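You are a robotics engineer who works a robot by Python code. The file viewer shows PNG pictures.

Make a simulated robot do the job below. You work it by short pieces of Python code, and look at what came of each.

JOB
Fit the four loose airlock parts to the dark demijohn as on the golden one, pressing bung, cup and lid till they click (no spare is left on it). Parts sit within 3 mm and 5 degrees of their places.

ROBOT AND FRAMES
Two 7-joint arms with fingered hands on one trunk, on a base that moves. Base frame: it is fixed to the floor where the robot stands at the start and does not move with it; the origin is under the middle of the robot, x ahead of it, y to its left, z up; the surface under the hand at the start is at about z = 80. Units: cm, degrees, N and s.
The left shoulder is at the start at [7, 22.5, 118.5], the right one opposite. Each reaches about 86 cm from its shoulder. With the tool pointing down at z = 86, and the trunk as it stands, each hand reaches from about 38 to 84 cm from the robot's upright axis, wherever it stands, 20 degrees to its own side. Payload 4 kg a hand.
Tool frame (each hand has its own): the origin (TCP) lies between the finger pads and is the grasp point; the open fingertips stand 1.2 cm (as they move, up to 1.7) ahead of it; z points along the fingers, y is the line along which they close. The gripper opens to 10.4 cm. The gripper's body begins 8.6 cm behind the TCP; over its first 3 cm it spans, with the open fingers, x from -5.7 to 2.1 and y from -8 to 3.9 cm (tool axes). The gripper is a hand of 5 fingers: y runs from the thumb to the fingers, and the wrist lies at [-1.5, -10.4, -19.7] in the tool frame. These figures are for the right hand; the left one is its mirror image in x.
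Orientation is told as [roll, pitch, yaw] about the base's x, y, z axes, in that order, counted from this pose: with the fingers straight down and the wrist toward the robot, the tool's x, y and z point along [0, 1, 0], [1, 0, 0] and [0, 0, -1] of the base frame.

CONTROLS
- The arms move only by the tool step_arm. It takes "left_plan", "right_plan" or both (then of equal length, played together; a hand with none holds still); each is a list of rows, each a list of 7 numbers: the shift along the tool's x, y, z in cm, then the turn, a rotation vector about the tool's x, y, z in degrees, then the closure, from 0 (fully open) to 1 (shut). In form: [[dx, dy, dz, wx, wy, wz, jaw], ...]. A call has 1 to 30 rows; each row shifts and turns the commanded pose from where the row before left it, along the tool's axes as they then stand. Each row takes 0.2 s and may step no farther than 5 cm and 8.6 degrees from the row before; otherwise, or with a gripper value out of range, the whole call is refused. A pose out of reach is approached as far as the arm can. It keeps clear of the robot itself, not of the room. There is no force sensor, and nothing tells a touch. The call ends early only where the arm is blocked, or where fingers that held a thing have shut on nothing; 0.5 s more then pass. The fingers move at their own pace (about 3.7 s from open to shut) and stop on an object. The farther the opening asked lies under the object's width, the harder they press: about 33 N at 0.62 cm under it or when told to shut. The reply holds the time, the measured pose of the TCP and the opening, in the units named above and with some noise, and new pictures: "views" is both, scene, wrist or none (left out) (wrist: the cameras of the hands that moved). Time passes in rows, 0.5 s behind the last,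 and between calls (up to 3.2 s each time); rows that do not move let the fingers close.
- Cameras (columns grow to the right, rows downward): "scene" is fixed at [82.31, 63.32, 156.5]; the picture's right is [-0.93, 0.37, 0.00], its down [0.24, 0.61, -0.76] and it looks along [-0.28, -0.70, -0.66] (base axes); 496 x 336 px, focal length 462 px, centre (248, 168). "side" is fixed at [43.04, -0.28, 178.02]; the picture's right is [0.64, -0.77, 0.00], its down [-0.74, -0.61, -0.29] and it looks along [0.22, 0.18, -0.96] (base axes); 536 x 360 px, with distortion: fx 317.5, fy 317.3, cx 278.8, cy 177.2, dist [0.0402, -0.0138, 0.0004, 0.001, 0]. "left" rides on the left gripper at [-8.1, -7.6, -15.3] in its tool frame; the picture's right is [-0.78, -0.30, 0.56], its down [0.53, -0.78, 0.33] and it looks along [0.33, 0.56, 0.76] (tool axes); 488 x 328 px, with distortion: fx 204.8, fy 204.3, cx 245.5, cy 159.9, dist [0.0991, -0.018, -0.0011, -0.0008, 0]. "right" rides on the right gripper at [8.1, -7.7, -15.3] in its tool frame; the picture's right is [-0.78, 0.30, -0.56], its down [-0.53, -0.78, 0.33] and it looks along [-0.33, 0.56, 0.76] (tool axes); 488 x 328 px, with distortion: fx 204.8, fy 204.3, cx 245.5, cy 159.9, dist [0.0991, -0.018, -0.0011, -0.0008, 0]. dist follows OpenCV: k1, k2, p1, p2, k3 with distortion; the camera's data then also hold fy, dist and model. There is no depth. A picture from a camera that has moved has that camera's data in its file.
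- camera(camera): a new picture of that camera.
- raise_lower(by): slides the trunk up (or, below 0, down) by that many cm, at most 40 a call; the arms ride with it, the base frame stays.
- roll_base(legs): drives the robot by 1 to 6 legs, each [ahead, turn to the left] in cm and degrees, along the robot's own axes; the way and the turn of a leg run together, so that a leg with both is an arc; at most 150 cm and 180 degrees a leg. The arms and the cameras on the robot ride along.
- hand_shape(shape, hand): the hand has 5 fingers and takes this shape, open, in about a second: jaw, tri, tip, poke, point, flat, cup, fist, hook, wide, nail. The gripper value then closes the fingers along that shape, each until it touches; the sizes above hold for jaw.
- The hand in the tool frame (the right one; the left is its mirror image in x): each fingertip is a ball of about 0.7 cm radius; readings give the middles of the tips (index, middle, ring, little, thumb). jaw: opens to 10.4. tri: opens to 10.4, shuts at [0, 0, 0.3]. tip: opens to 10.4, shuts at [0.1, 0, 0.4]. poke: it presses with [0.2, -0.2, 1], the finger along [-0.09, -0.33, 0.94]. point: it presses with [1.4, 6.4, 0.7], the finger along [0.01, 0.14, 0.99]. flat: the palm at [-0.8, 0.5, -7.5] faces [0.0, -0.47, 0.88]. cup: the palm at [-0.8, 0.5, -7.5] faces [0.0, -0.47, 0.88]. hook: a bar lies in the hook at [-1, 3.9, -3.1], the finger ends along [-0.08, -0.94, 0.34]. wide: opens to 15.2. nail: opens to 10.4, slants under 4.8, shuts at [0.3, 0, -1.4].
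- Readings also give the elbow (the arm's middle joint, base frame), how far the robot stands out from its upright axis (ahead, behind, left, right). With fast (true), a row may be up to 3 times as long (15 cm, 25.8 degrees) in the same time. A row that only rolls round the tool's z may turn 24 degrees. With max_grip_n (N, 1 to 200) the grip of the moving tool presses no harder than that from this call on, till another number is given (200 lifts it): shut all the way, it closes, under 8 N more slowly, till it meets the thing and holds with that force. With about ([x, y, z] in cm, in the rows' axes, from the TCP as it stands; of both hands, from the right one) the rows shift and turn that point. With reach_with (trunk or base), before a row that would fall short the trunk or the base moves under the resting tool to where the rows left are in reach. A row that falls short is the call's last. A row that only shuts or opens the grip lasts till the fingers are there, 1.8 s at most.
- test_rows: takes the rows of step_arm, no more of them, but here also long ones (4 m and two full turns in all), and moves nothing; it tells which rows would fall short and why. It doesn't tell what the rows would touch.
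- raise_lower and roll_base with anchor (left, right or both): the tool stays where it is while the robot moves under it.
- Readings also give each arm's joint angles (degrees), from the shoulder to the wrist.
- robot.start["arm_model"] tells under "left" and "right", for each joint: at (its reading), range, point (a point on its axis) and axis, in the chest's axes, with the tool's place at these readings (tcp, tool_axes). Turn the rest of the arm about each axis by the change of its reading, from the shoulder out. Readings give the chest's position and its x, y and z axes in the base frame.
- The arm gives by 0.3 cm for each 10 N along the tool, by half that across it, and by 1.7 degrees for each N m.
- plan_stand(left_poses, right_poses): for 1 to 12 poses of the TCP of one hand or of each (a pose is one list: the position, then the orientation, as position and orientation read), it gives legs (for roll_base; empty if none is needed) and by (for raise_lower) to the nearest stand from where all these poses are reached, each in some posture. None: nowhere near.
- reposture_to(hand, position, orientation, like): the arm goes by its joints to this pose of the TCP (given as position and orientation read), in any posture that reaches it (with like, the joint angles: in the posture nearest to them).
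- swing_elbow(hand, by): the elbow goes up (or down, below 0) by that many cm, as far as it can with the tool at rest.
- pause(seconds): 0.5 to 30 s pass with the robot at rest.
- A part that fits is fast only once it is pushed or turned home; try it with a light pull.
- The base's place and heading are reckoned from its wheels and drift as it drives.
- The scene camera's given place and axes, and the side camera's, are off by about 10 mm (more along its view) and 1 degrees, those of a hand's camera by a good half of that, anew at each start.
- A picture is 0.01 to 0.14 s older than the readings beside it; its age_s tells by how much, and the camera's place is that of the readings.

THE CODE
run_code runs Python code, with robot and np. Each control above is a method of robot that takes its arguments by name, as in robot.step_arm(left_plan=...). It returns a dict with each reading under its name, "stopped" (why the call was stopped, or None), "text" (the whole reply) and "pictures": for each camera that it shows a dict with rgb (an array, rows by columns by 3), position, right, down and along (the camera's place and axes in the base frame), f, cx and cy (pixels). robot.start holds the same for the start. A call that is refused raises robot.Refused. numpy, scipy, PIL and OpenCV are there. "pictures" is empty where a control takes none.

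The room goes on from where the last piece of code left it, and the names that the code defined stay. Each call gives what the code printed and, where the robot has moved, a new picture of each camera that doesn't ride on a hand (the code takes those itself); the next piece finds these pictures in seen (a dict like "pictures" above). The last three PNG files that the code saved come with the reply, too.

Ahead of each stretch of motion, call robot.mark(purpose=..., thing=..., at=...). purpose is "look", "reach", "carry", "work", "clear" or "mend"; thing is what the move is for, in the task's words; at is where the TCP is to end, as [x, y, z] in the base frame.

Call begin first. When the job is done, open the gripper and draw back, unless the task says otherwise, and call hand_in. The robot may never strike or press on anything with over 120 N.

Request:
begin()

```text
The code runs in /workdir/runs/start0.
time: 0.0
left_position: [51.67, 32.64, 124.39]
left_orientation: [0.0, 0.1, 0.1]
left_width: 10.36
left_shape: jaw
left_fingertips: [[-0.52, 5.72, 0.31], [1.07, 5.94, 0.38], [2.76, 5.99, -0.01], [4.34, 5.75, -1.87], [0.1, -5.92, 0.2]]
left_joint angles: [88.8, 52.9, -37.0, 100.0, 70.3, -113.0, 32.7]
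left_elbow: [27.81, 48.12, 119.76]
right_position: [48.57, -5.45, 119.6]
right_orientation: [0.0, 0.1, 0.1]
right_width: 10.35
right_shape: jaw
right_fingertips: [[0.6, 5.82, 0.3], [-1.13, 5.88, 0.38], [-2.79, 5.91, 0.01], [-4.29, 5.75, -1.84], [0.01, -5.92, 0.17]]
right_joint angles: [104.9, 26.2, -67.7, 108.8, -105.5, 107.2, -103.7]
right_elbow: [36.15, -35.48, 127.02]
trunk travel left (down, up): [-68.0, 26.0]
robot x, y, heading: [0.22, -0.12, 0.0]
stands out: [59.2, 27.0, 56.1, 42.5]
chest position: [0.01, 0.11, 118.49]
chest axes: [[1.0, 0.0, -0.0002], [0.0, 1.0, -0.0001], [0.0002, 0.0001, 1.0]]
at 0 s; pictures: scene, side
```

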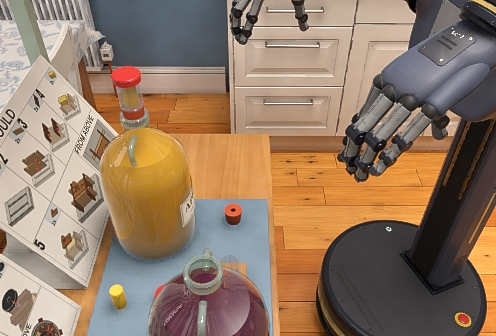

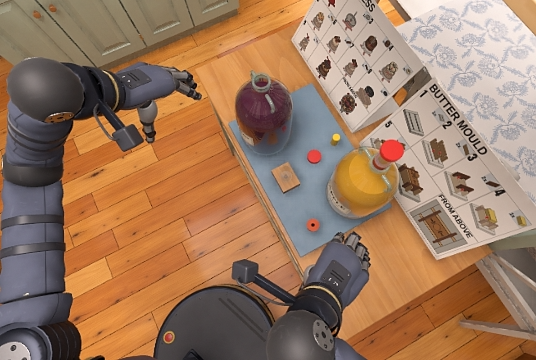

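```python
from PIL import Image
import cv2, json
print(robot.start.keys())
def save(p,name,scale=3,crop=None):
    im=Image.fromarray(np.asarray(p['rgb']).astype(np.uint8))
    if crop: im=im.crop(crop)
    im=im.resize((im.width*scale,im.height*scale),Image.BICUBIC); im.save(name)
P=robot.start['pictures']
for k,p in P.items(): print(k,{a:b for a,b in p.items() if a!='rgb'})
save(P['scene'],'scene.png',4,(60,50,330,336))
save(P['side'],'side.png',5,(210,55,430,270))
print(robot.start['arm_model'])
print([m for m in dir(robot) if not m.startswith('_')])
```

```text
dict_keys(['stopped', 'text', 'time', 'left_position', 'left_orientation', 'left_width', 'left_shape', 'left_fingertips', 'left_joint angles', 'left_elbow', 'right_position', 'right_orientation', 'right_width', 'right_shape', 'right_fingertips', 'right_joint angles', 'right_elbow', 'trunk travel left (down, up)', 'robot x, y, heading', 'stands out', 'chest position', 'chest axes', 'pictures', 'arm_model'])
scene {'position': array([ 82.31,  63.32, 156.5 ]), 'right': array([-0.9283,  0.3718,  0.    ]), 'down': array([ 0.2437,  0.6084, -0.7553]), 'along': array([-0.2808, -0.7011, -0.6554]), 'f': 461.6, 'cx': 248.0, 'cy': 168.0, 'age_s': 0.05}
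right {'position': array([ 40.92,   2.77, 134.83]), 'right': array([ 0.2965, -0.7763,  0.5562]), 'down': array([-0.7778, -0.5343, -0.331 ]), 'along': array([ 0.5542, -0.3345, -0.7623]), 'f': 204.8, 'cx': 245.5, 'cy': 159.9, 'fy': 204.3, 'dist': array([ 0.0991, -0.018 , -0.0011, -0.0008,  0.    ]), 'model': 'radial', 'age_s': 0.037}
left {'position': array([ 43.92,  24.48, 139.73]), 'right': array([-0.2949, -0.7765, -0.5569]), 'down': array([-0.7778,  0.5336, -0.332 ]), 'along': array([ 0.555 ,  0.3352, -0.7613]), 'f': 204.8, 'cx': 245.5, 'cy': 159.9, 'fy': 204.3, 'dist': array([ 0.0991, -0.018 , -0.0011, -0.0008,  0.    ]), 'model': 'radial', 'age_s': 0.026}
side {'position': array([ 43.04,  -0.28, 178.02]), 'right': array([ 0.6351, -0.7724,  0.    ]), 'down': array([-0.7394, -0.6079, -0.2894]), 'along': array([ 0.2235,  0.1838, -0.9572]), 'f': 317.5, 'cx': 278.8, 'cy': 177.2, 'fy': 317.3, 'dist': array([ 0.0402, -0.0138,  0.0004,  0.001 ,  0.    ]), 'model': 'radial', 'age_s': 0.047}
{'left': {'at': [88.81, 52.88, -37.02, 100.04, 70.34, -113.0, 32.69], 'range': [[-66.0, 170.0], [-23.0, 147.0], [-147.0, 147.0], [2.0, 144.0], [-164.0, 164.0], [-115.0, 115.0], [-172.0, 172.0]], 'point': [[6.98, 15.49, 0.01], [6.98, 22.49, 0.01], [12.95, 30.38, -0.11], [27.88, 48.07, 1.18], [33.05, 44.59, 9.15], [41.14, 34.11, 25.56], [44.45, 34.11, 21.17]], 'axis': [[0.0, -1.0, -0.0001], [0.0206, -0.0001, 0.9998], [-0.6034, -0.7974, 0.0124], [0.6241, -0.4818, -0.6152], [-0.3837, 0.4969, -0.7784], [-0.431, -0.8418, -0.3249], [-0.6019, -0.0001, 0.7986]], 'slides': [False, False, False, False, False, False, False], 'tcp': [51.58, 32.61, 5.84], 'tool_axes': [[-0.0004, 1.0, -0.0002], [1.0, 0.0004, 0.0001], [0.0001, -0.0002, -1.0]]}, 'right': {'at': [104.91, 26.24, -67.7, 108.77, -105.46, 107.2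, -103.69], 'range': [[-66.0, 170.0], [-23.0, 147.0], [-147.0, 147.0], [2.0, 144.0], [-164.0, 164.0], [-115.0, 115.0], [-172.0, 172.0]], 'point': [[6.98, -15.51, 0.01], [6.98, -22.51, 0.01], [15.56, -26.89, 2.29], [36.17, -35.45, 8.57], [38.03, -26.54, 13.01], [38.09, -6.98, 20.86], [41.4, -6.98, 16.47]], 'axis': [[0.0, -1.0, -0.0001], [0.2575, 0.0001, -0.9663], [0.8667, -0.4422, 0.2309], [-0.4004, -0.3404, 0.8508], [0.0028, 0.928, 0.3727], [-0.7765, 0.2369, -0.5839], [0.6011, 0.0004, -0.7992]], 'slides': [False, False, False, False, False, False, False], 'tcp': [48.52, -5.47, 1.13], 'tool_axes': [[-0.0001, 1.0, 0.0004], [1.0, 0.0001, -0.0009], [-0.0009, 0.0004, -1.0]]}}
['Refused', 'start']
at 0 s; pictures: scene.png, side.png
```

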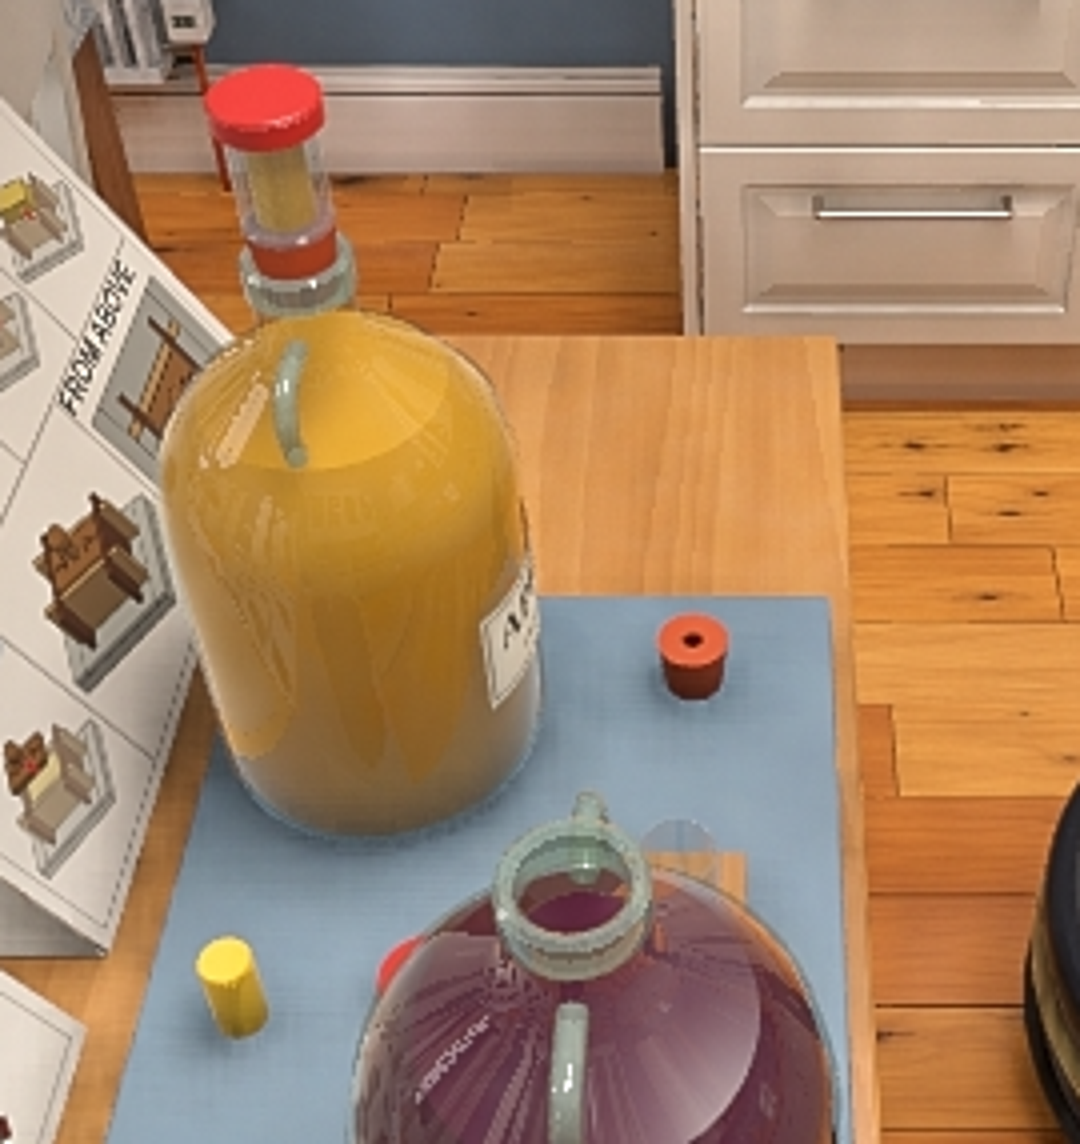

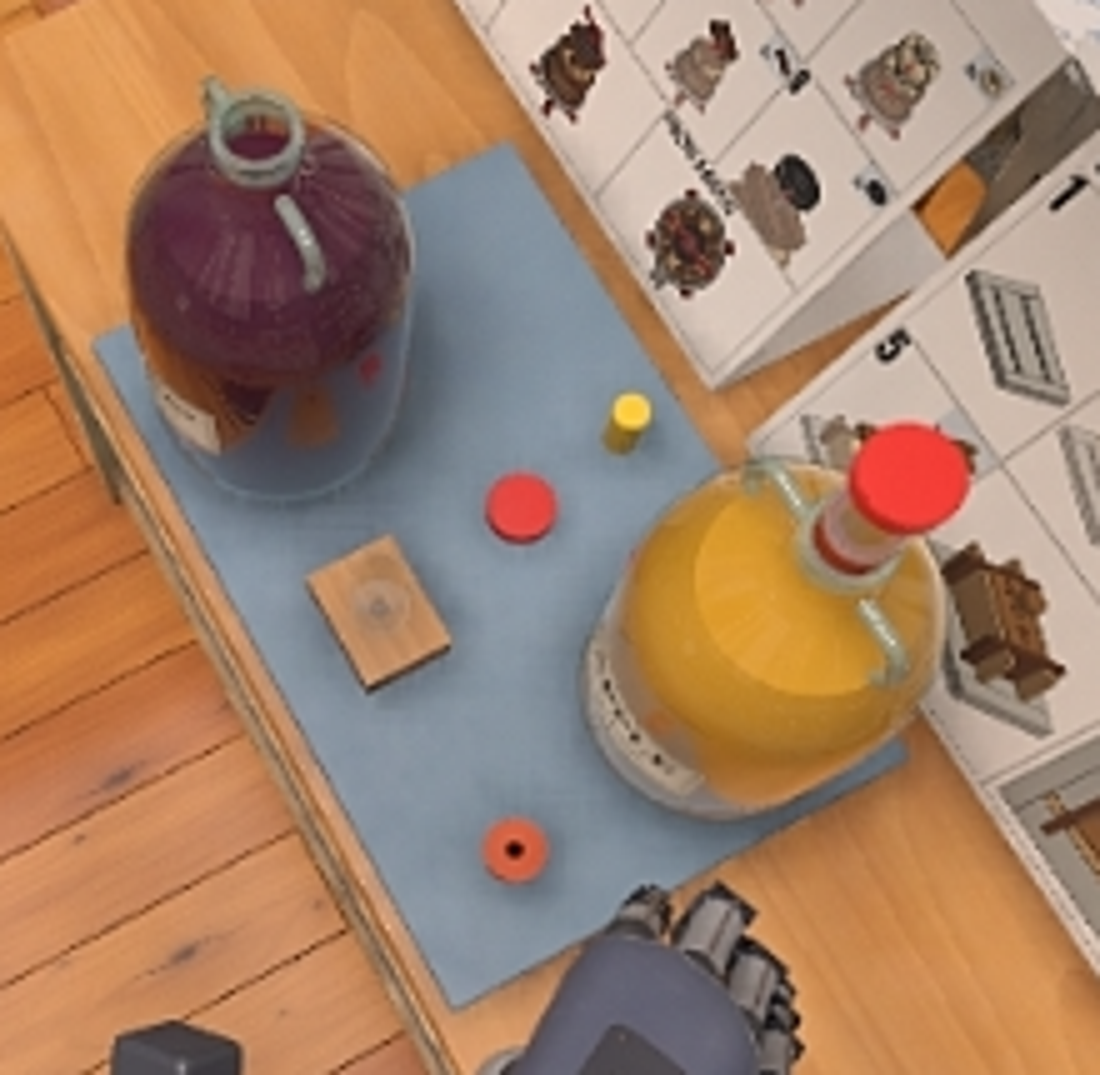

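```python
save(P['left'],'left.png',3)
save(P['right'],'right.png',3)
```

```text
at 0 s; pictures: left.png, right.png
```

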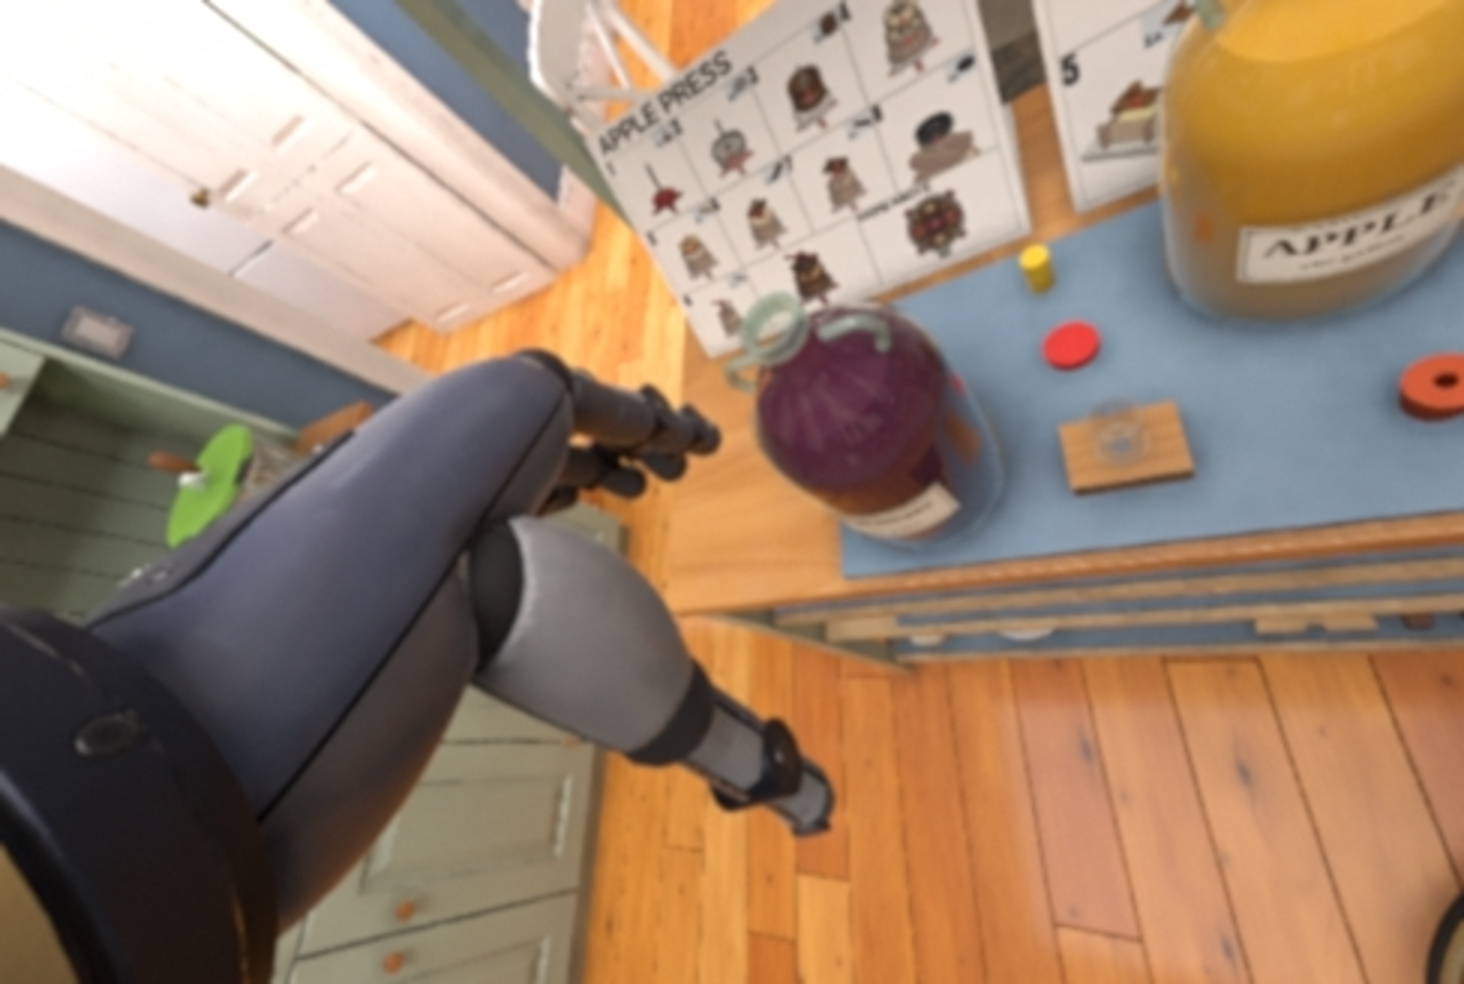

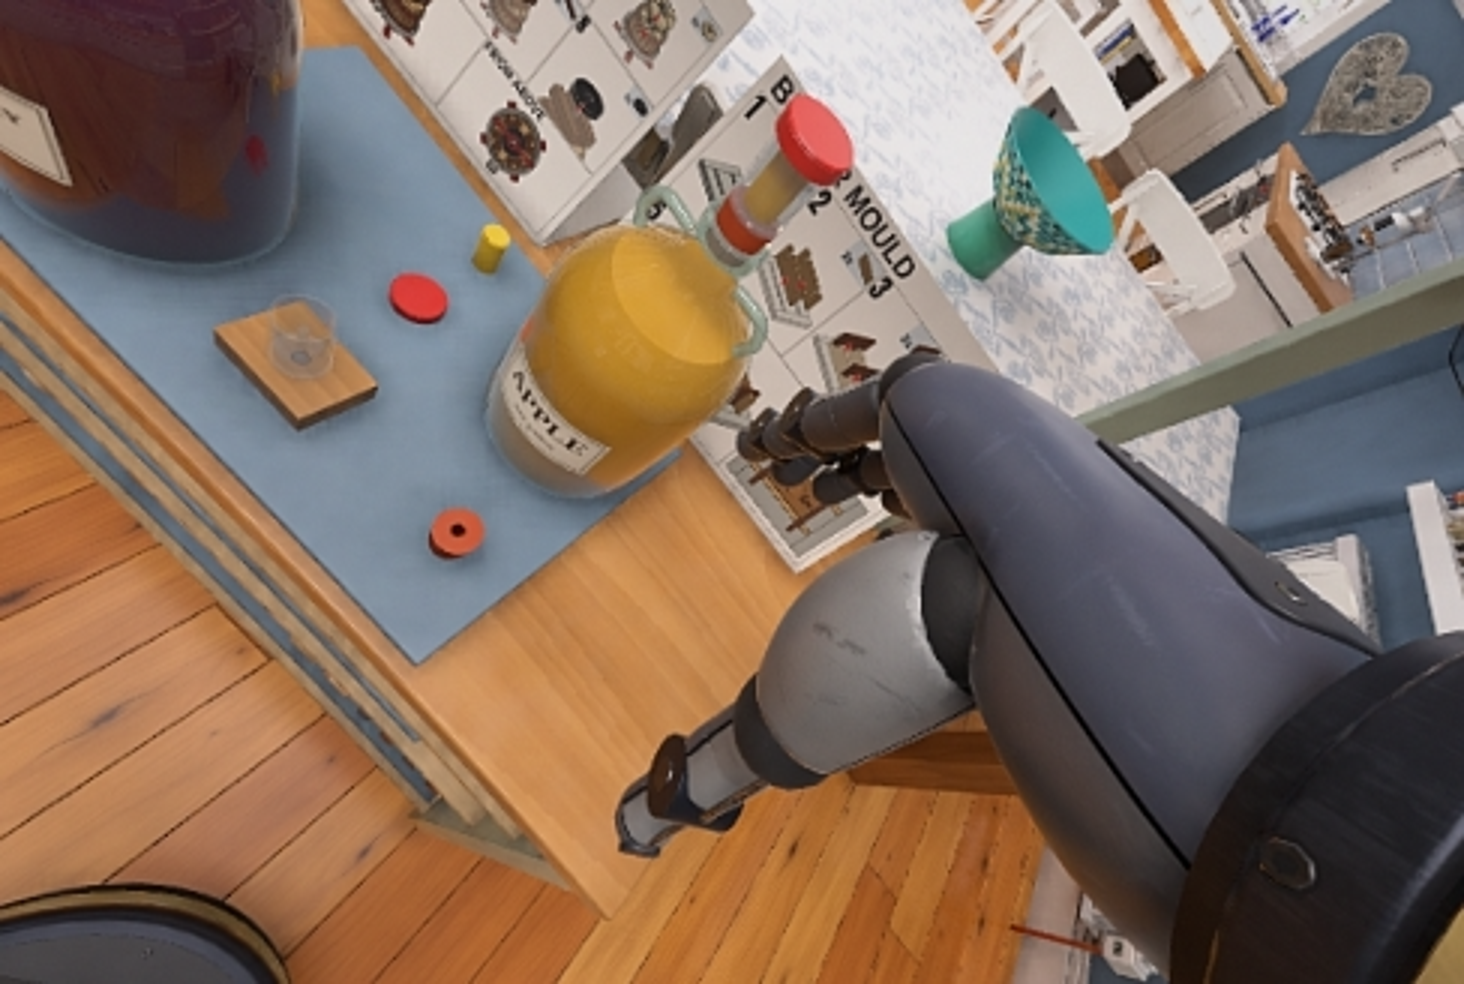

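```python
def grab(cam,n=4):
    acc=[];p=None
    for i in range(n):
        r=robot.camera(camera=cam); p=r['pictures'][cam]; acc.append(np.asarray(p['rgb']).astype(float))
    q=dict(p); q['rgb']=np.mean(acc,0); q['reading']={k:v for k,v in r.items() if k!='pictures'}
    return q
A0={c:grab(c,6) for c in ['scene','side','left','right']}
print(A0['left']['reading'])
from PIL import ImageDraw
def zoom(p,box,scale=10,grid=True,pts=None,gamma=1.0,contrast=False):
    x0,y0,x1,y1=box
    a=np.asarray(p['rgb']).astype(np.float32)
    M=np.array([[scale,0,(-x0+0.5)*scale-0.5],[0,scale,(-y0+0.5)*scale-0.5]],float)
    z=cv2.warpAffine(a,M,((x1-x0)*scale,(y1-y0)*scale),flags=cv2.INTER_CUBIC)
    if contrast:
        lo,hi=np.percentile(z,[1,99]); z=(z-lo)/(hi-lo)*255
    z=255*(np.clip(z,0,255)/255)**gamma
    im=Image.fromarray(z.astype(np.uint8)); d=ImageDraw.Draw(im)
    if grid:
        st=10 if (x1-x0)<=130 else 20
        for x in range((x0//st+1)*st,x1,st):
            X=(x-x0+0.5)*scale; d.line([X,0,X,8],fill=(255,255,255)); d.text((X+2,8),str(x),fill=(255,255,255))
        for y in range((y0//st+1)*st,y1,st):
            Y=(y-y0+0.5)*scale; d.line([0,Y,8,Y],fill=(255,255,255)); d.text((10,Y-4),str(y),fill=(255,255,255))
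    if pts is not None:
        for u,v in pts:
            X=(u-x0+0.5)*scale;Y=(v-y0+0.5)*scale; d.ellipse([X-1,Y-1,X+1,Y+1],fill=(0,255,0))
    return im
def hcat(ims,name):
    W=sum(i.width for i in ims);H=max(i.height for i in ims); o=Image.new('RGB',(W,H)); x=0
    for i in ims: o.paste(i,(x,0)); x+=i.width
    o.save(name)
hcat([zoom(A0['scene'],(100,60,165,140),11),zoom(A0['right'],(220,25,295,105),11)],'a.png')
hcat([zoom(A0['scene'],(175,240,255,305),10),zoom(A0['right'],(65,85,155,150),10)],'b.png')
hcat([zoom(A0['side'],(240,60,290,110),12),zoom(A0['side'],(265,150,315,200),12),zoom(A0['side'],(360,130,410,180),12)],'c.png')
```

```text
{'stopped': None, 'text': 'taken', 'taken': ''}
at 0 s; pictures: a.png, b.png, c.png
```

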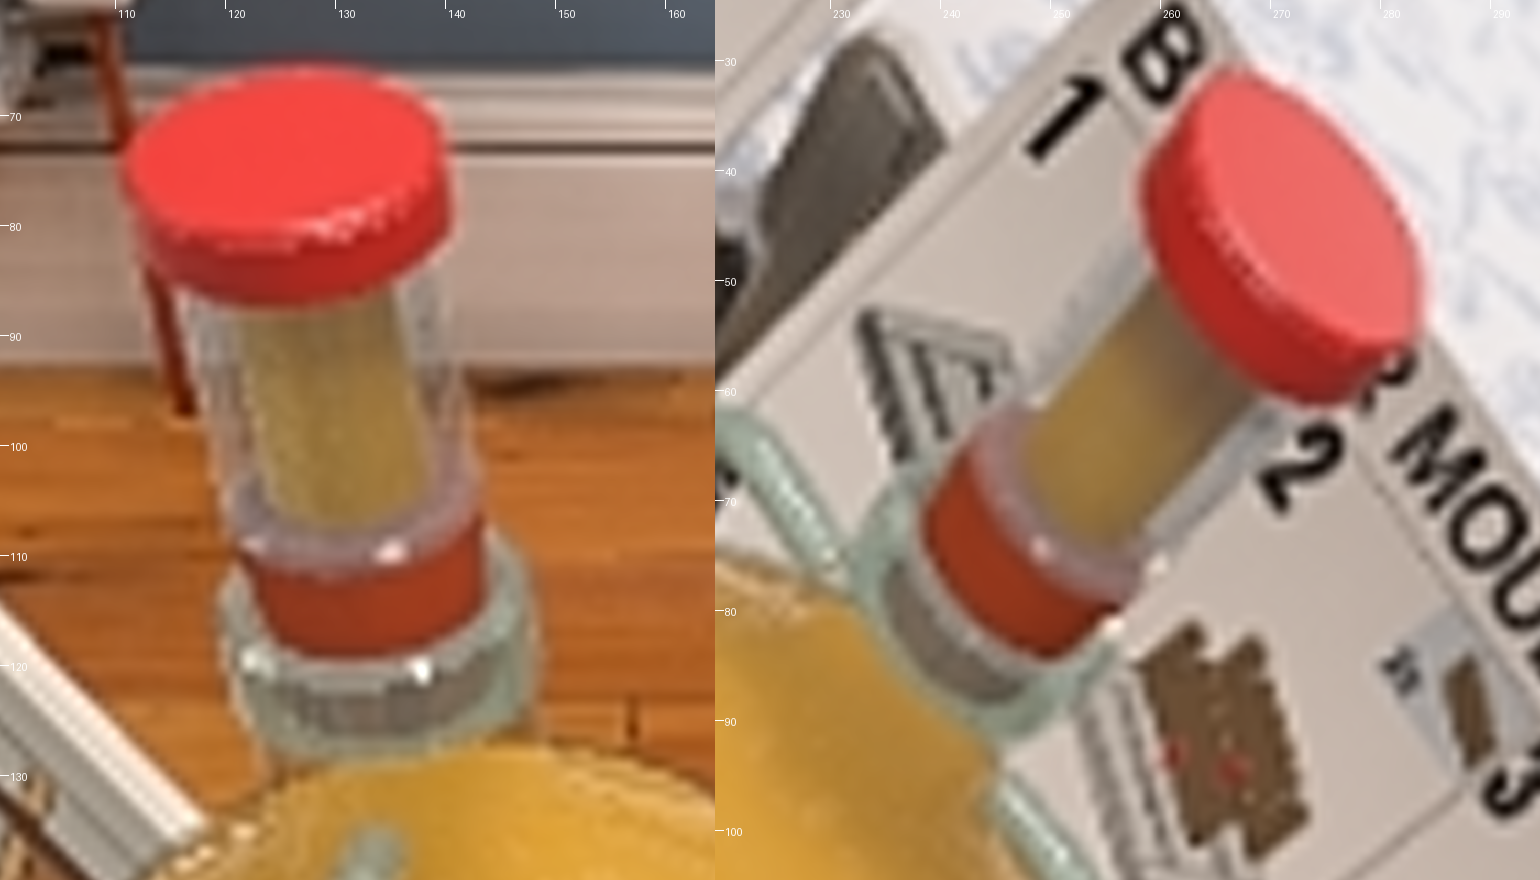

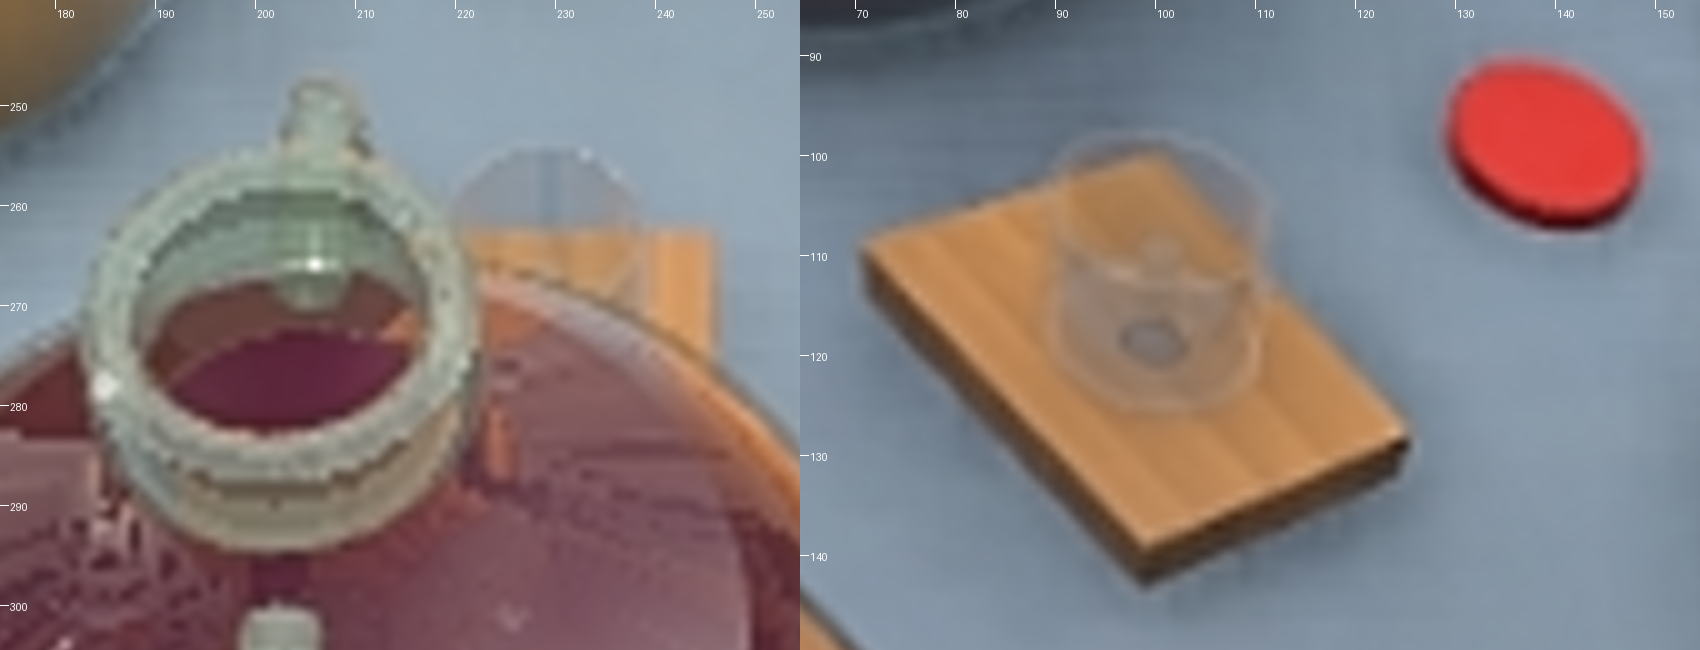

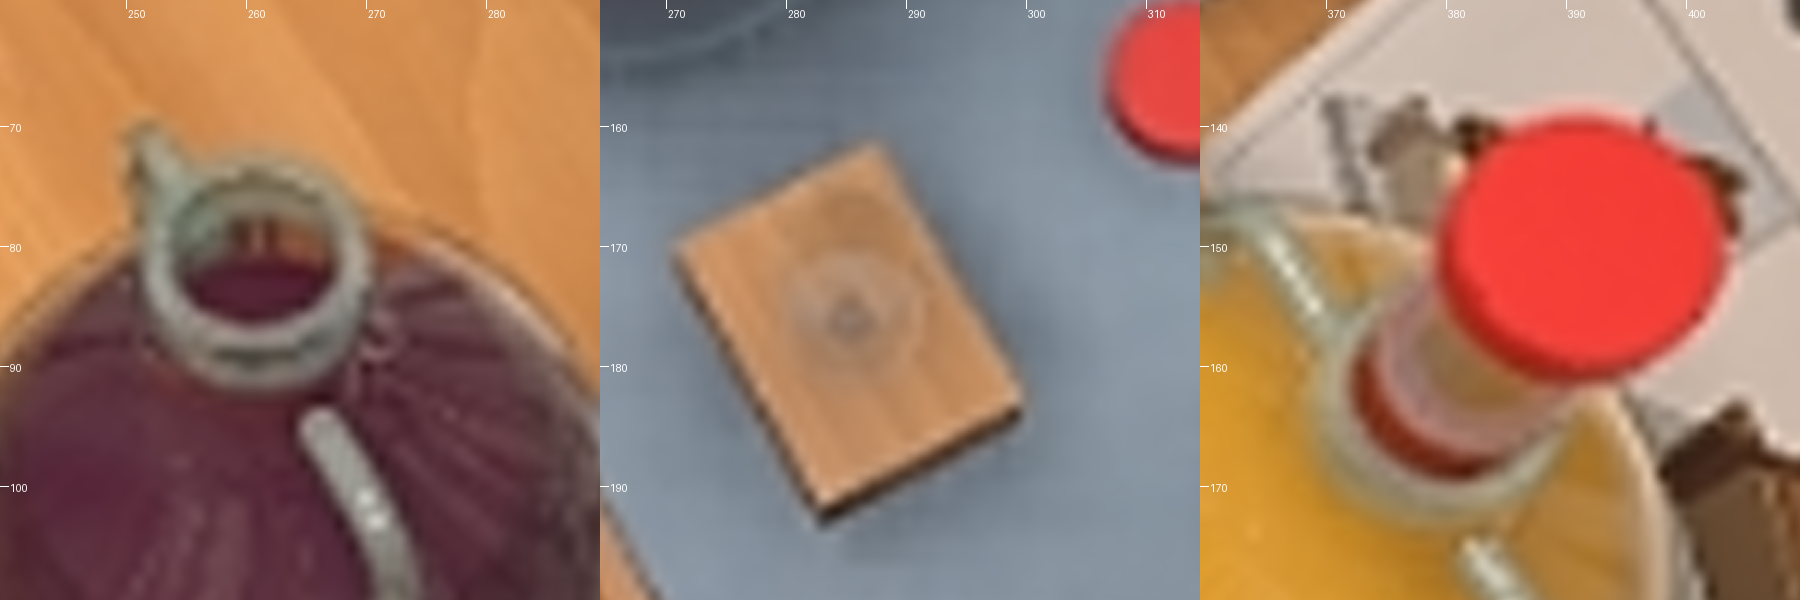

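```python
def tile(items,name,half=15,scale=12,cols=4,**kw):
    ims=[]
    for it in items:
        p,u,v=it[:3]; pts=it[3] if len(it)>3 else None
        u=int(round(u));v=int(round(v))
        im=zoom(p,(u-half,v-half,u+half,v+half),scale,grid=False,pts=pts,**kw); d=ImageDraw.Draw(im)
        st=5 if half<=25 else 10
        for x in range(u-half,u+half):
            if x%st==0:
                X=(x-(u-half)+0.5)*scale; d.line([X,0,X,8],fill=(255,255,255)); d.text((X+2,8),str(x),fill=(255,255,255))
        for y in range(v-half,v+half):
            if y%st==0:
                Y=(y-(v-half)+0.5)*scale; d.line([0,Y,8,Y],fill=(255,255,255)); d.text((10,Y-4),str(y),fill=(255,255,255))
        ims.append(im)
    w=ims[0].width; rows=(len(ims)+cols-1)//cols
    o=Image.new('RGB',(w*min(cols,len(ims)),w*rows))
    for i,im in enumerate(ims): o.paste(im,((i%cols)*w,(i//cols)*w))
    o.save(name)
S,D,L,R=A0['scene'],A0['side'],A0['left'],A0['right']
tile([(S,233,213),(D,313,225),(R,152,177),(L,475,128),(S,118,296),(D,336,139),(R,164,82),(L,346,89),(S,160,290),(D,314,157),(R,139,99),(L,357,115)],'a.png')
tile([(S,267,199),(D,301,256),(R,139,220),(L,281,192),(D,229,123),(D,312,83),(R,119,15),(D,391,207),(R,227,152),(S,269,134),(L,222,204),(D,196,67)],'b.png')
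tile([(L,258,108),(L,375,148)],'c.png',half=30)
```

```text
at 0 s; pictures: a.png, b.png, c.png
```

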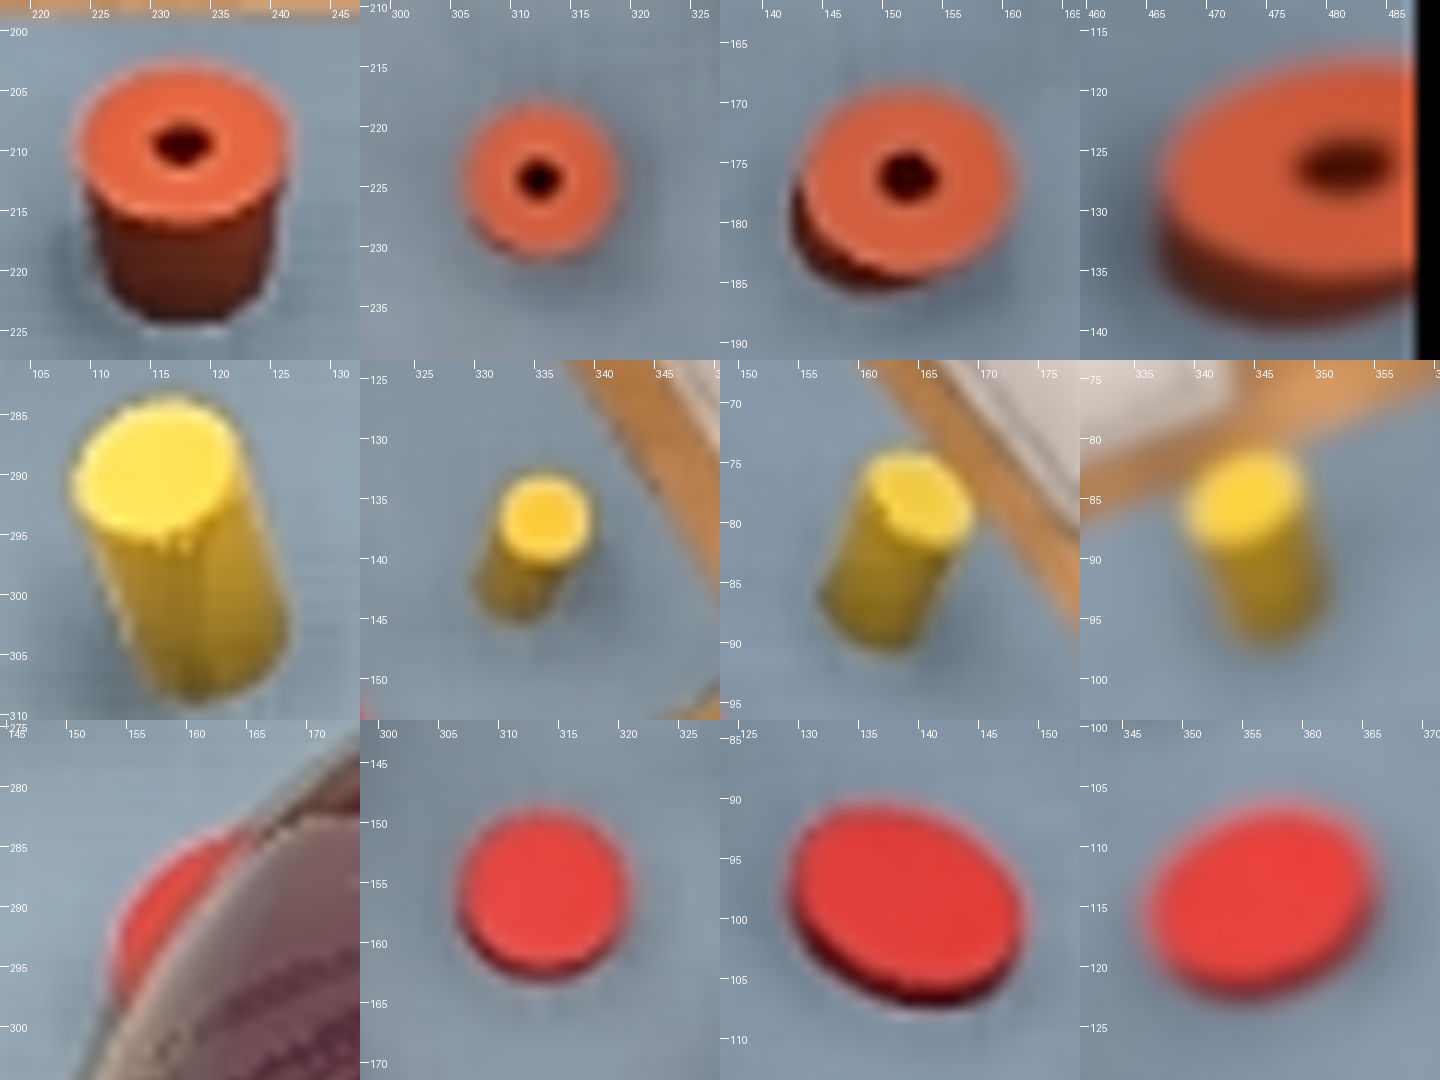

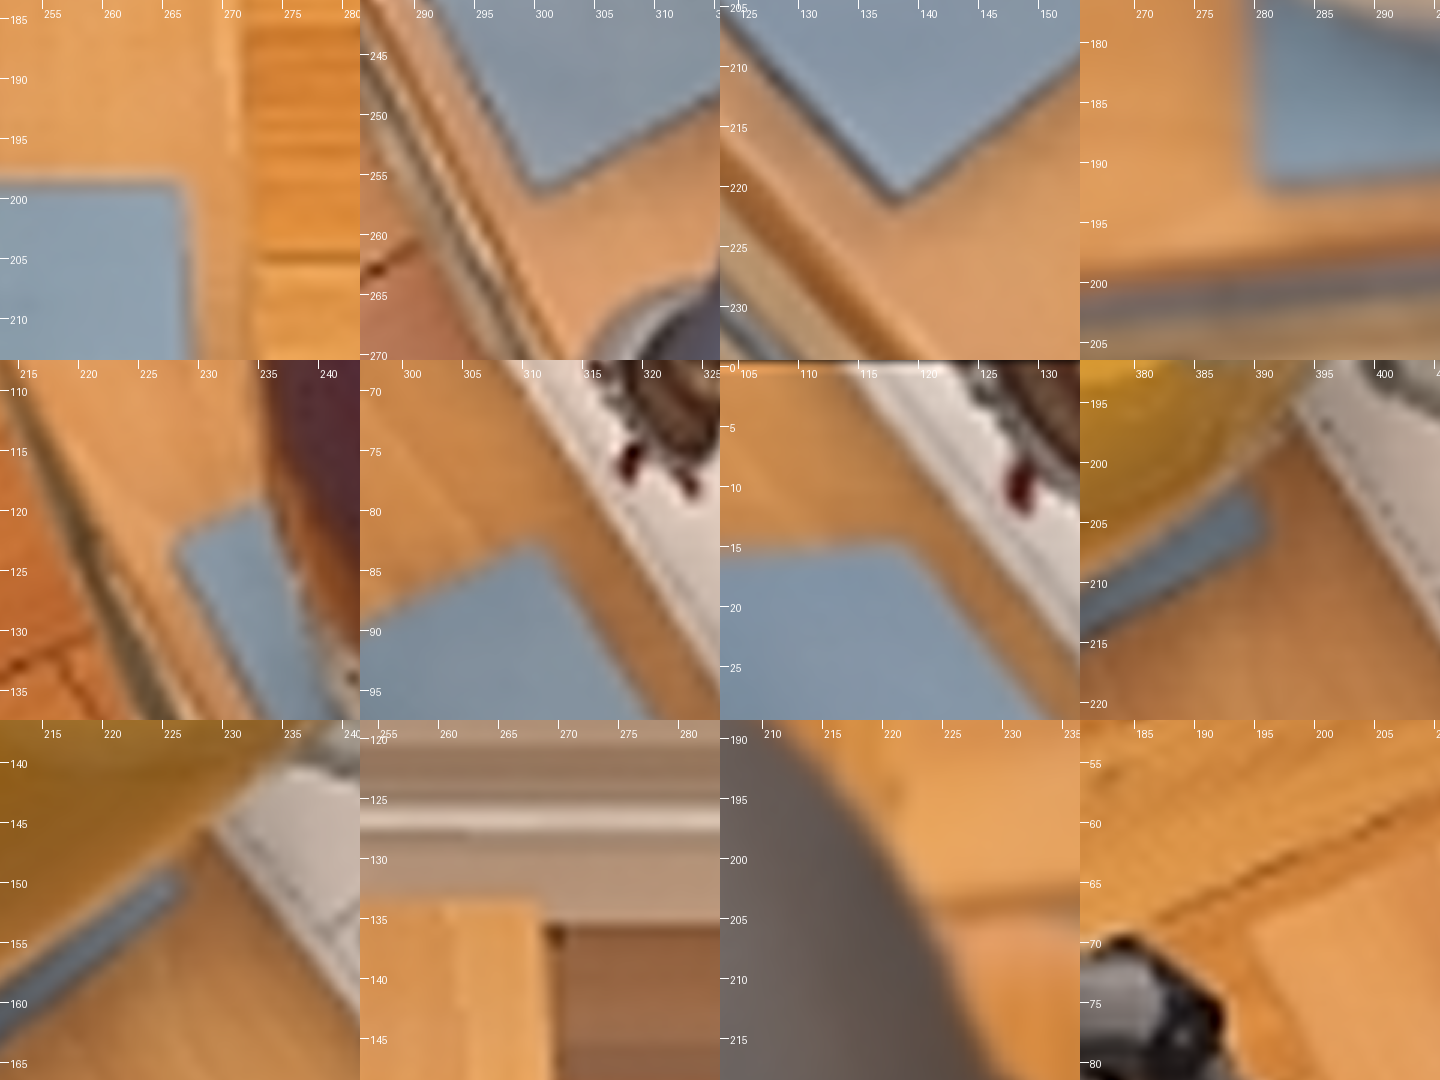

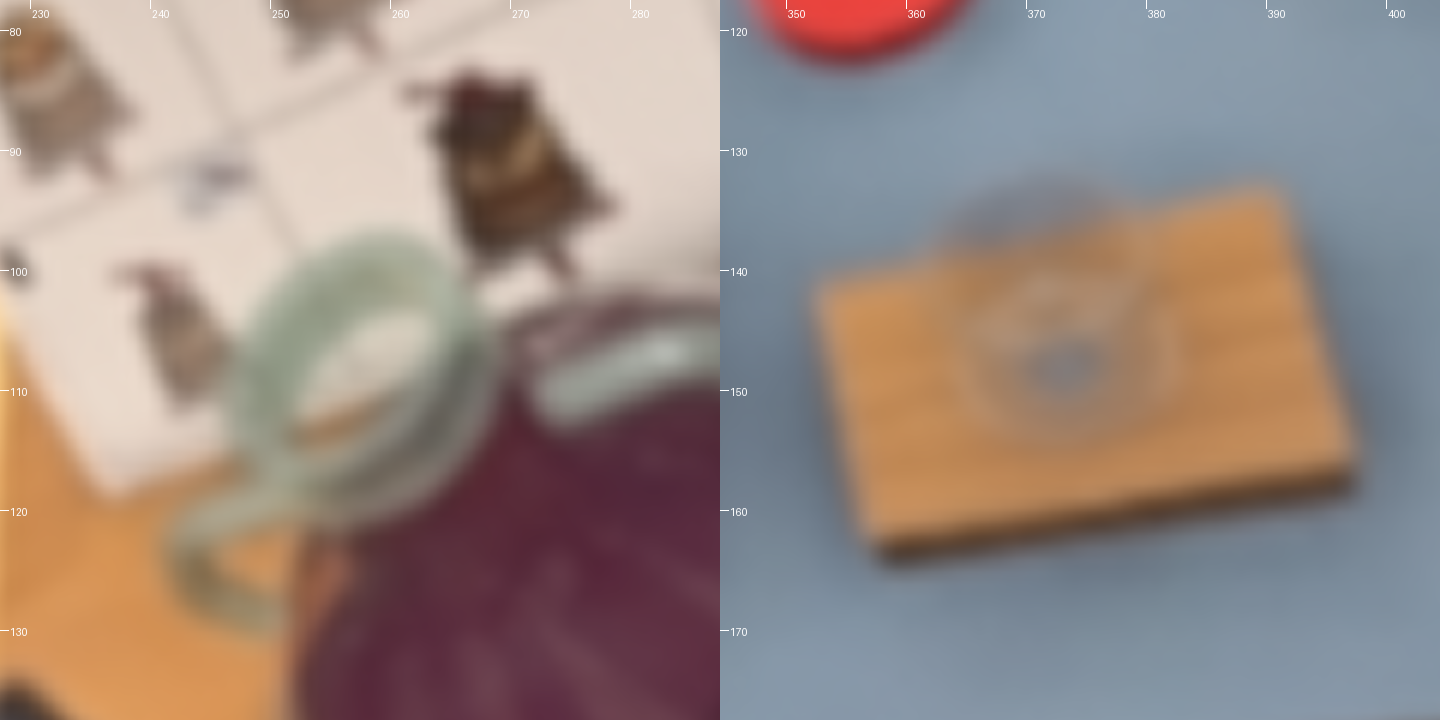

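```python
from scipy.spatial.transform import Rotation as Rot
from scipy.optimize import least_squares
np.set_printoptions(precision=2,suppress=True,linewidth=160)
R0=np.array([[0,1,0],[1,0,0],[0,0,-1.]]).T
def toolR(rpy): return Rot.from_euler('xyz',rpy,degrees=True).as_matrix()@R0
def rpy_of(Rm): return Rot.from_matrix(Rm@R0.T).as_euler('xyz',degrees=True)
for c in A0: A0[c]['cam']=c
CAL={c:np.zeros(6) for c in A0}
def campose(p,cal=None):
    d=(cal or CAL)[p['cam']]
    Rc=np.array([p['right'],p['down'],p['along']],float).T
    U,_,Vt=np.linalg.svd(Rc); Rc=U@Vt
    pos=np.array(p['position'],float)+Rc@d[:3]; Rc=Rc@Rot.from_rotvec(np.radians(d[3:6])).as_matrix()
    if 'adj' in p:
        a=p['adj']; pos=pos+a[:3]; Rc=Rot.from_rotvec(np.radians(a[3:])).as_matrix()@Rc
    return pos,Rc
def projc(p,Xc):
    x=Xc[...,0]/Xc[...,2];y=Xc[...,1]/Xc[...,2]
    if 'dist' in p:
        k1,k2,p1,p2,k3=p['dist'];r2=x*x+y*y;s=1+k1*r2+k2*r2*r2+k3*r2**3
        x,y=x*s+2*p1*x*y+p2*(r2+2*x*x),y*s+p1*(r2+2*y*y)+2*p2*x*y
    return np.stack([p['f']*x+p['cx']-0.5,p.get('fy',p['f'])*y+p['cy']-0.5],-1)
def proj(p,X,cal=None):
    pos,Rc=campose(p,cal); return projc(p,(np.asarray(X,float)-pos)@Rc)
def ray(p,uv,cal=None):
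    pos,Rc=campose(p,cal)
    K=np.array([[p['f'],0,p['cx']-0.5],[0,p.get('fy',p['f']),p['cy']-0.5],[0,0,1]])
    n=cv2.undistortPointsIter(np.array([[uv]],float),K,np.array(p.get('dist',np.zeros(5)),float),None,None,(3,100,1e-10))[0,0]
    d=Rc@np.array([n[0],n[1],1]); return pos,d/np.linalg.norm(d)
def onz(p,uv,z):
    o,d=ray(p,uv); return o+d*(z-o[2])/d[2]
def tri(obs):
    Am=np.zeros((3,3));b=np.zeros(3)
    for p,uv in obs:
        o,d=ray(p,uv);M=np.eye(3)-np.outer(d,d);Am+=M;b+=M@o
    return np.linalg.solve(Am,b)
OBS={
'bung':[(S,(232.7,209.4)),(D,(312.4,224.3)),(R,(152.1,176.2)),(L,(481.4,126.2))],
'bell':[(S,(115.4,289.5)),(D,(335.8,136.6)),(R,(165.0,77.9)),(L,(344.1,85.0))],
'lid':[(D,(313.9,155.4)),(R,(139.0,98.0)),(L,(356.4,113.8))],
'm1':[(S,(266.6,198.3)),(D,(300.3,256.4)),(R,(138.3,220.7))],
'm2':[(L,(280.1,192.4)),(D,(227.6,122.6))],
'm3':[(D,(311.3,81.9)),(R,(118.7,14.3))],
'm4':[(D,(391.5,206.4)),(R,(227,151.2))],
'b1':[(D,(270.7,169.9)),(R,(70.5,108.6)),(L,(356.8,162.9))],
'b2':[(D,(287.4,161.2)),(R,(100.2,99.4)),(L,(352.0,141.0))],
'b3':[(D,(299.8,182.7)),(R,(125.6,127.6)),(L,(391.0,132.6)),(S,(246.0,262.4)),][:3],
'b4':[(D,(282.9,191.8)),(R,(98.9,139.0)),(L,(397.9,155.8)),(S,(246.0,262.4))],
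'hole':[(D,(285.2,175.8)),(R,(99.7,118.4)),(L,(373.2,147.8))],
'neck':[(S,(202.4,270.6)),(D,(260.8,80.2)),(L,(256.2,106.7))],
'glid':[(S,(125.2,73.3)),(D,(392.0,149.3)),(R,(273.0,43.5))],
}
for k,o in OBS.items():
    X=tri(o); print(k,X,[np.round(proj(p,X)-uv,1) for p,uv in o])
```

```text
bung [59.16  0.6  85.87] [array([6.1, 3.6]), array([-1. ,  1.5]), array([ 5.7, -3.1]), array([ 0.4, -3.1])]
bell [85.41 11.64 86.16] [array([6.9, 5.1]), array([-0.9,  1.8]), array([ 5.6, -1.6]), array([-1.2, -1.3])]
lid [77.32 13.91 81.94] [array([-2. ,  2.2]), array([ 4.5, -0.8]), array([-2.3,  1.2])]
m1 [50.23 -2.31 83.71] [array([5.1, 1.7]), array([-0.6,  1. ]), array([ 6.8, -4.5])]
m2 [69.89 44.31 78.44] [array([-1.5, -0.5]), array([0.2, 1.5])]
m3 [102.15  33.71  76.37] [array([-2.2, -0.5]), array([3.2, 1.7])]
m4 [ 82.74 -15.57  75.16] [array([-0. , -0.1]), array([0., 0.])]
b1 [64.45 21.19 83.31] [array([-1.9,  2.1]), array([ 5.2, -1.4]), array([-1.7,  0.4])]
b2 [70.08 18.97 83.36] [array([-1.8,  1.9]), array([ 5. , -1.3]), array([-1.6,  1.2])]
b3 [66.95 11.52 83.59] [array([-1.8,  2. ]), array([ 4.1, -1.4]), array([-2.1,  1. ])]
b4 [61.35 13.38 84.84] [array([-1. ,  1.9]), array([ 6.6, -2.9]), array([-0.4, -2.1]), array([6.2, 3. ])]
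hole [65.74 16.37 83.6 ] [array([-1.9,  2.2]), array([ 4.8, -1.6]), array([-2. ,  0.8])]
neck [ 74.56  30.83 111.23] [array([3.8, 2.8]), array([0.9, 1.5]), array([-1.6, -2.7])]
glid [ 75.62  -2.75 119.04] [array([5.8, 8.3]), array([ 0.4, -0.4]), array([ 9. , -4.1])]
at 0 s; pictures: none, as the robot has not moved
```

```python
st=robot.start
def tips(r,h):
    return np.array(r[h+'_position'])+np.array(r[h+'_fingertips'])@toolR(r[h+'_orientation']).T
def ballpts(p,X,rad=0.7,n=24):
    pos,Rc=campose(p); d=X-pos; d/=np.linalg.norm(d); a=np.cross(d,[0.1,0.2,1]);a/=np.linalg.norm(a);b=np.cross(d,a)
    t=np.linspace(0,2*np.pi,n,endpoint=False)
    return proj(p,X+rad*(np.outer(np.cos(t),a)+np.outer(np.sin(t),b)))
def tippts(p,r,h): return np.vstack([ballpts(p,X) for X in tips(r,h)])
def BA(OBS,extra=None,verbose=True):
    cams=list(CAL);keys=list(OBS)
    x0=np.concatenate([CAL[c] for c in cams]+[tri(OBS[k]) for k in keys])
    def un(x): return {c:x[6*i:6*i+6] for i,c in enumerate(cams)},{k:x[24+3*i:27+3*i] for i,k in enumerate(keys)}
    def f(x):
        cal,X=un(x);r=[]
        for c in cams:
            s=np.array([.7,.7,1.2,.7,.7,.7]) if c in('scene','side') else np.array([.4,.4,.6,.4,.4,.4])
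            r+=list(cal[c]/s)
        for k in keys:
            for p,uv in OBS[k]: r+=list((proj(p,X[k],cal)-uv)/0.35)
        r+=[(X[a][2]-X[b][2])/0.05 for a,b in [('m1','m2'),('m1','m3'),('m1','m4'),('b1','b2'),('b1','b3'),('b1','b4')]]
        if extra: r+=list(extra(cal,X))
        return np.array(r)
    s=least_squares(f,x0,loss='soft_l1',f_scale=2); cal,X=un(s.x); CAL.update(cal)
    sd=np.sqrt(np.diag(np.linalg.inv(s.jac.T@s.jac))); sc,sx=un(sd)
    if verbose:
        for c in cams: print(c,cal[c],sc[c])
        for k in keys: print(k,X[k],sx[k],[list(np.round(proj(p,X[k])-uv,1).tolist()) for p,uv in OBS[k]])
    return X
X=BA(OBS)
it=[]
for p,h in [(S,'left'),(S,'right'),(D,'left'),(D,'right'),(L,'left'),(R,'right')]:
    T=tips(st,h)
    for j in (1,4):
        u,v=proj(p,T[j]); it.append((p,u,v,tippts(p,st,h)))
tile(it,'a.png',half=25,scale=8)
```

```text
scene [ 0.43  0.05  0.91 -1.33  0.46 -0.16] [0.45 0.52 0.84 0.41 0.31 0.3 ]
side [ 0.2  -0.15  0.07 -0.53 -0.43 -0.14] [0.42 0.39 0.67 0.28 0.31 0.26]
left [-0.22  0.28  0.27 -0.09 -0.03 -0.12] [0.33 0.32 0.4  0.29 0.3  0.26]
right [0.4  0.02 0.21 0.04 0.38 0.39] [0.34 0.33 0.4  0.27 0.29 0.25]
bung [59.25  0.6  83.75] [0.47 0.45 1.04] [[-0.1, 0.0], [0.0, -0.0], [-0.0, -0.1], [0.1, 0.1]]
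bell [85.58 11.91 85.01] [0.75 0.41 0.98] [[0.1, -0.0], [0.1, -0.0], [-0.0, 0.1], [-0.1, -0.0]]
lid [77.17 13.84 81.94] [0.68 0.41 1.08] [[-0.2, 0.2], [0.3, -0.1], [-0.1, 0.1]]
m1 [49.95 -2.44 80.61] [0.42 0.48 1.14] [[-0.0, 0.1], [-0.1, 0.1], [0.0, -0.0]]
m2 [68.49 43.61 80.6 ] [0.61 0.66 1.14] [[0.0, -0.1], [-0.1, 0.0]]
m3 [98.61 31.51 80.61] [1.06 0.56 1.14] [[-0.1, -0.0], [0.1, 0.0]]
m4 [ 79.66 -14.69  80.6 ] [0.77 0.65 1.14] [[-0.0, 0.1], [0.0, -0.1]]
b1 [64.48 21.16 82.97] [0.51 0.41 1.  ] [[-0.0, -0.1], [-0.2, 0.1], [0.1, -0.5]]
b2 [70.13 18.96 82.97] [0.58 0.4  1.01] [[0.1, -0.3], [0.1, -0.1], [0.2, 0.3]]
b3 [67.08 11.46 82.97] [0.54 0.4  1.01] [[0.2, -0.0], [-0.0, 0.0], [-0.0, 0.2]]
b4 [61.46 13.7  82.97] [0.48 0.39 1.  ] [[0.0, -0.0], [-0.0, 0.1], [-0.1, -0.1], [0.0, 0.0]]
hole [65.82 16.35 83.08] [0.53 0.39 1.03] [[0.0, 0.2], [-0.0, -0.1], [-0.1, -0.0]]
neck [ 74.27  31.43 110.47] [0.52 0.4  0.54] [[-0.0, -0.0], [0.1, 0.1], [-0.1, 0.1]]
glid [ 75.37  -2.7  118.17] [0.55 0.41 0.5 ] [[0.0, -0.0], [-0.0, -0.1], [0.0, 0.1]]
at 0 s; pictures: a.png
```

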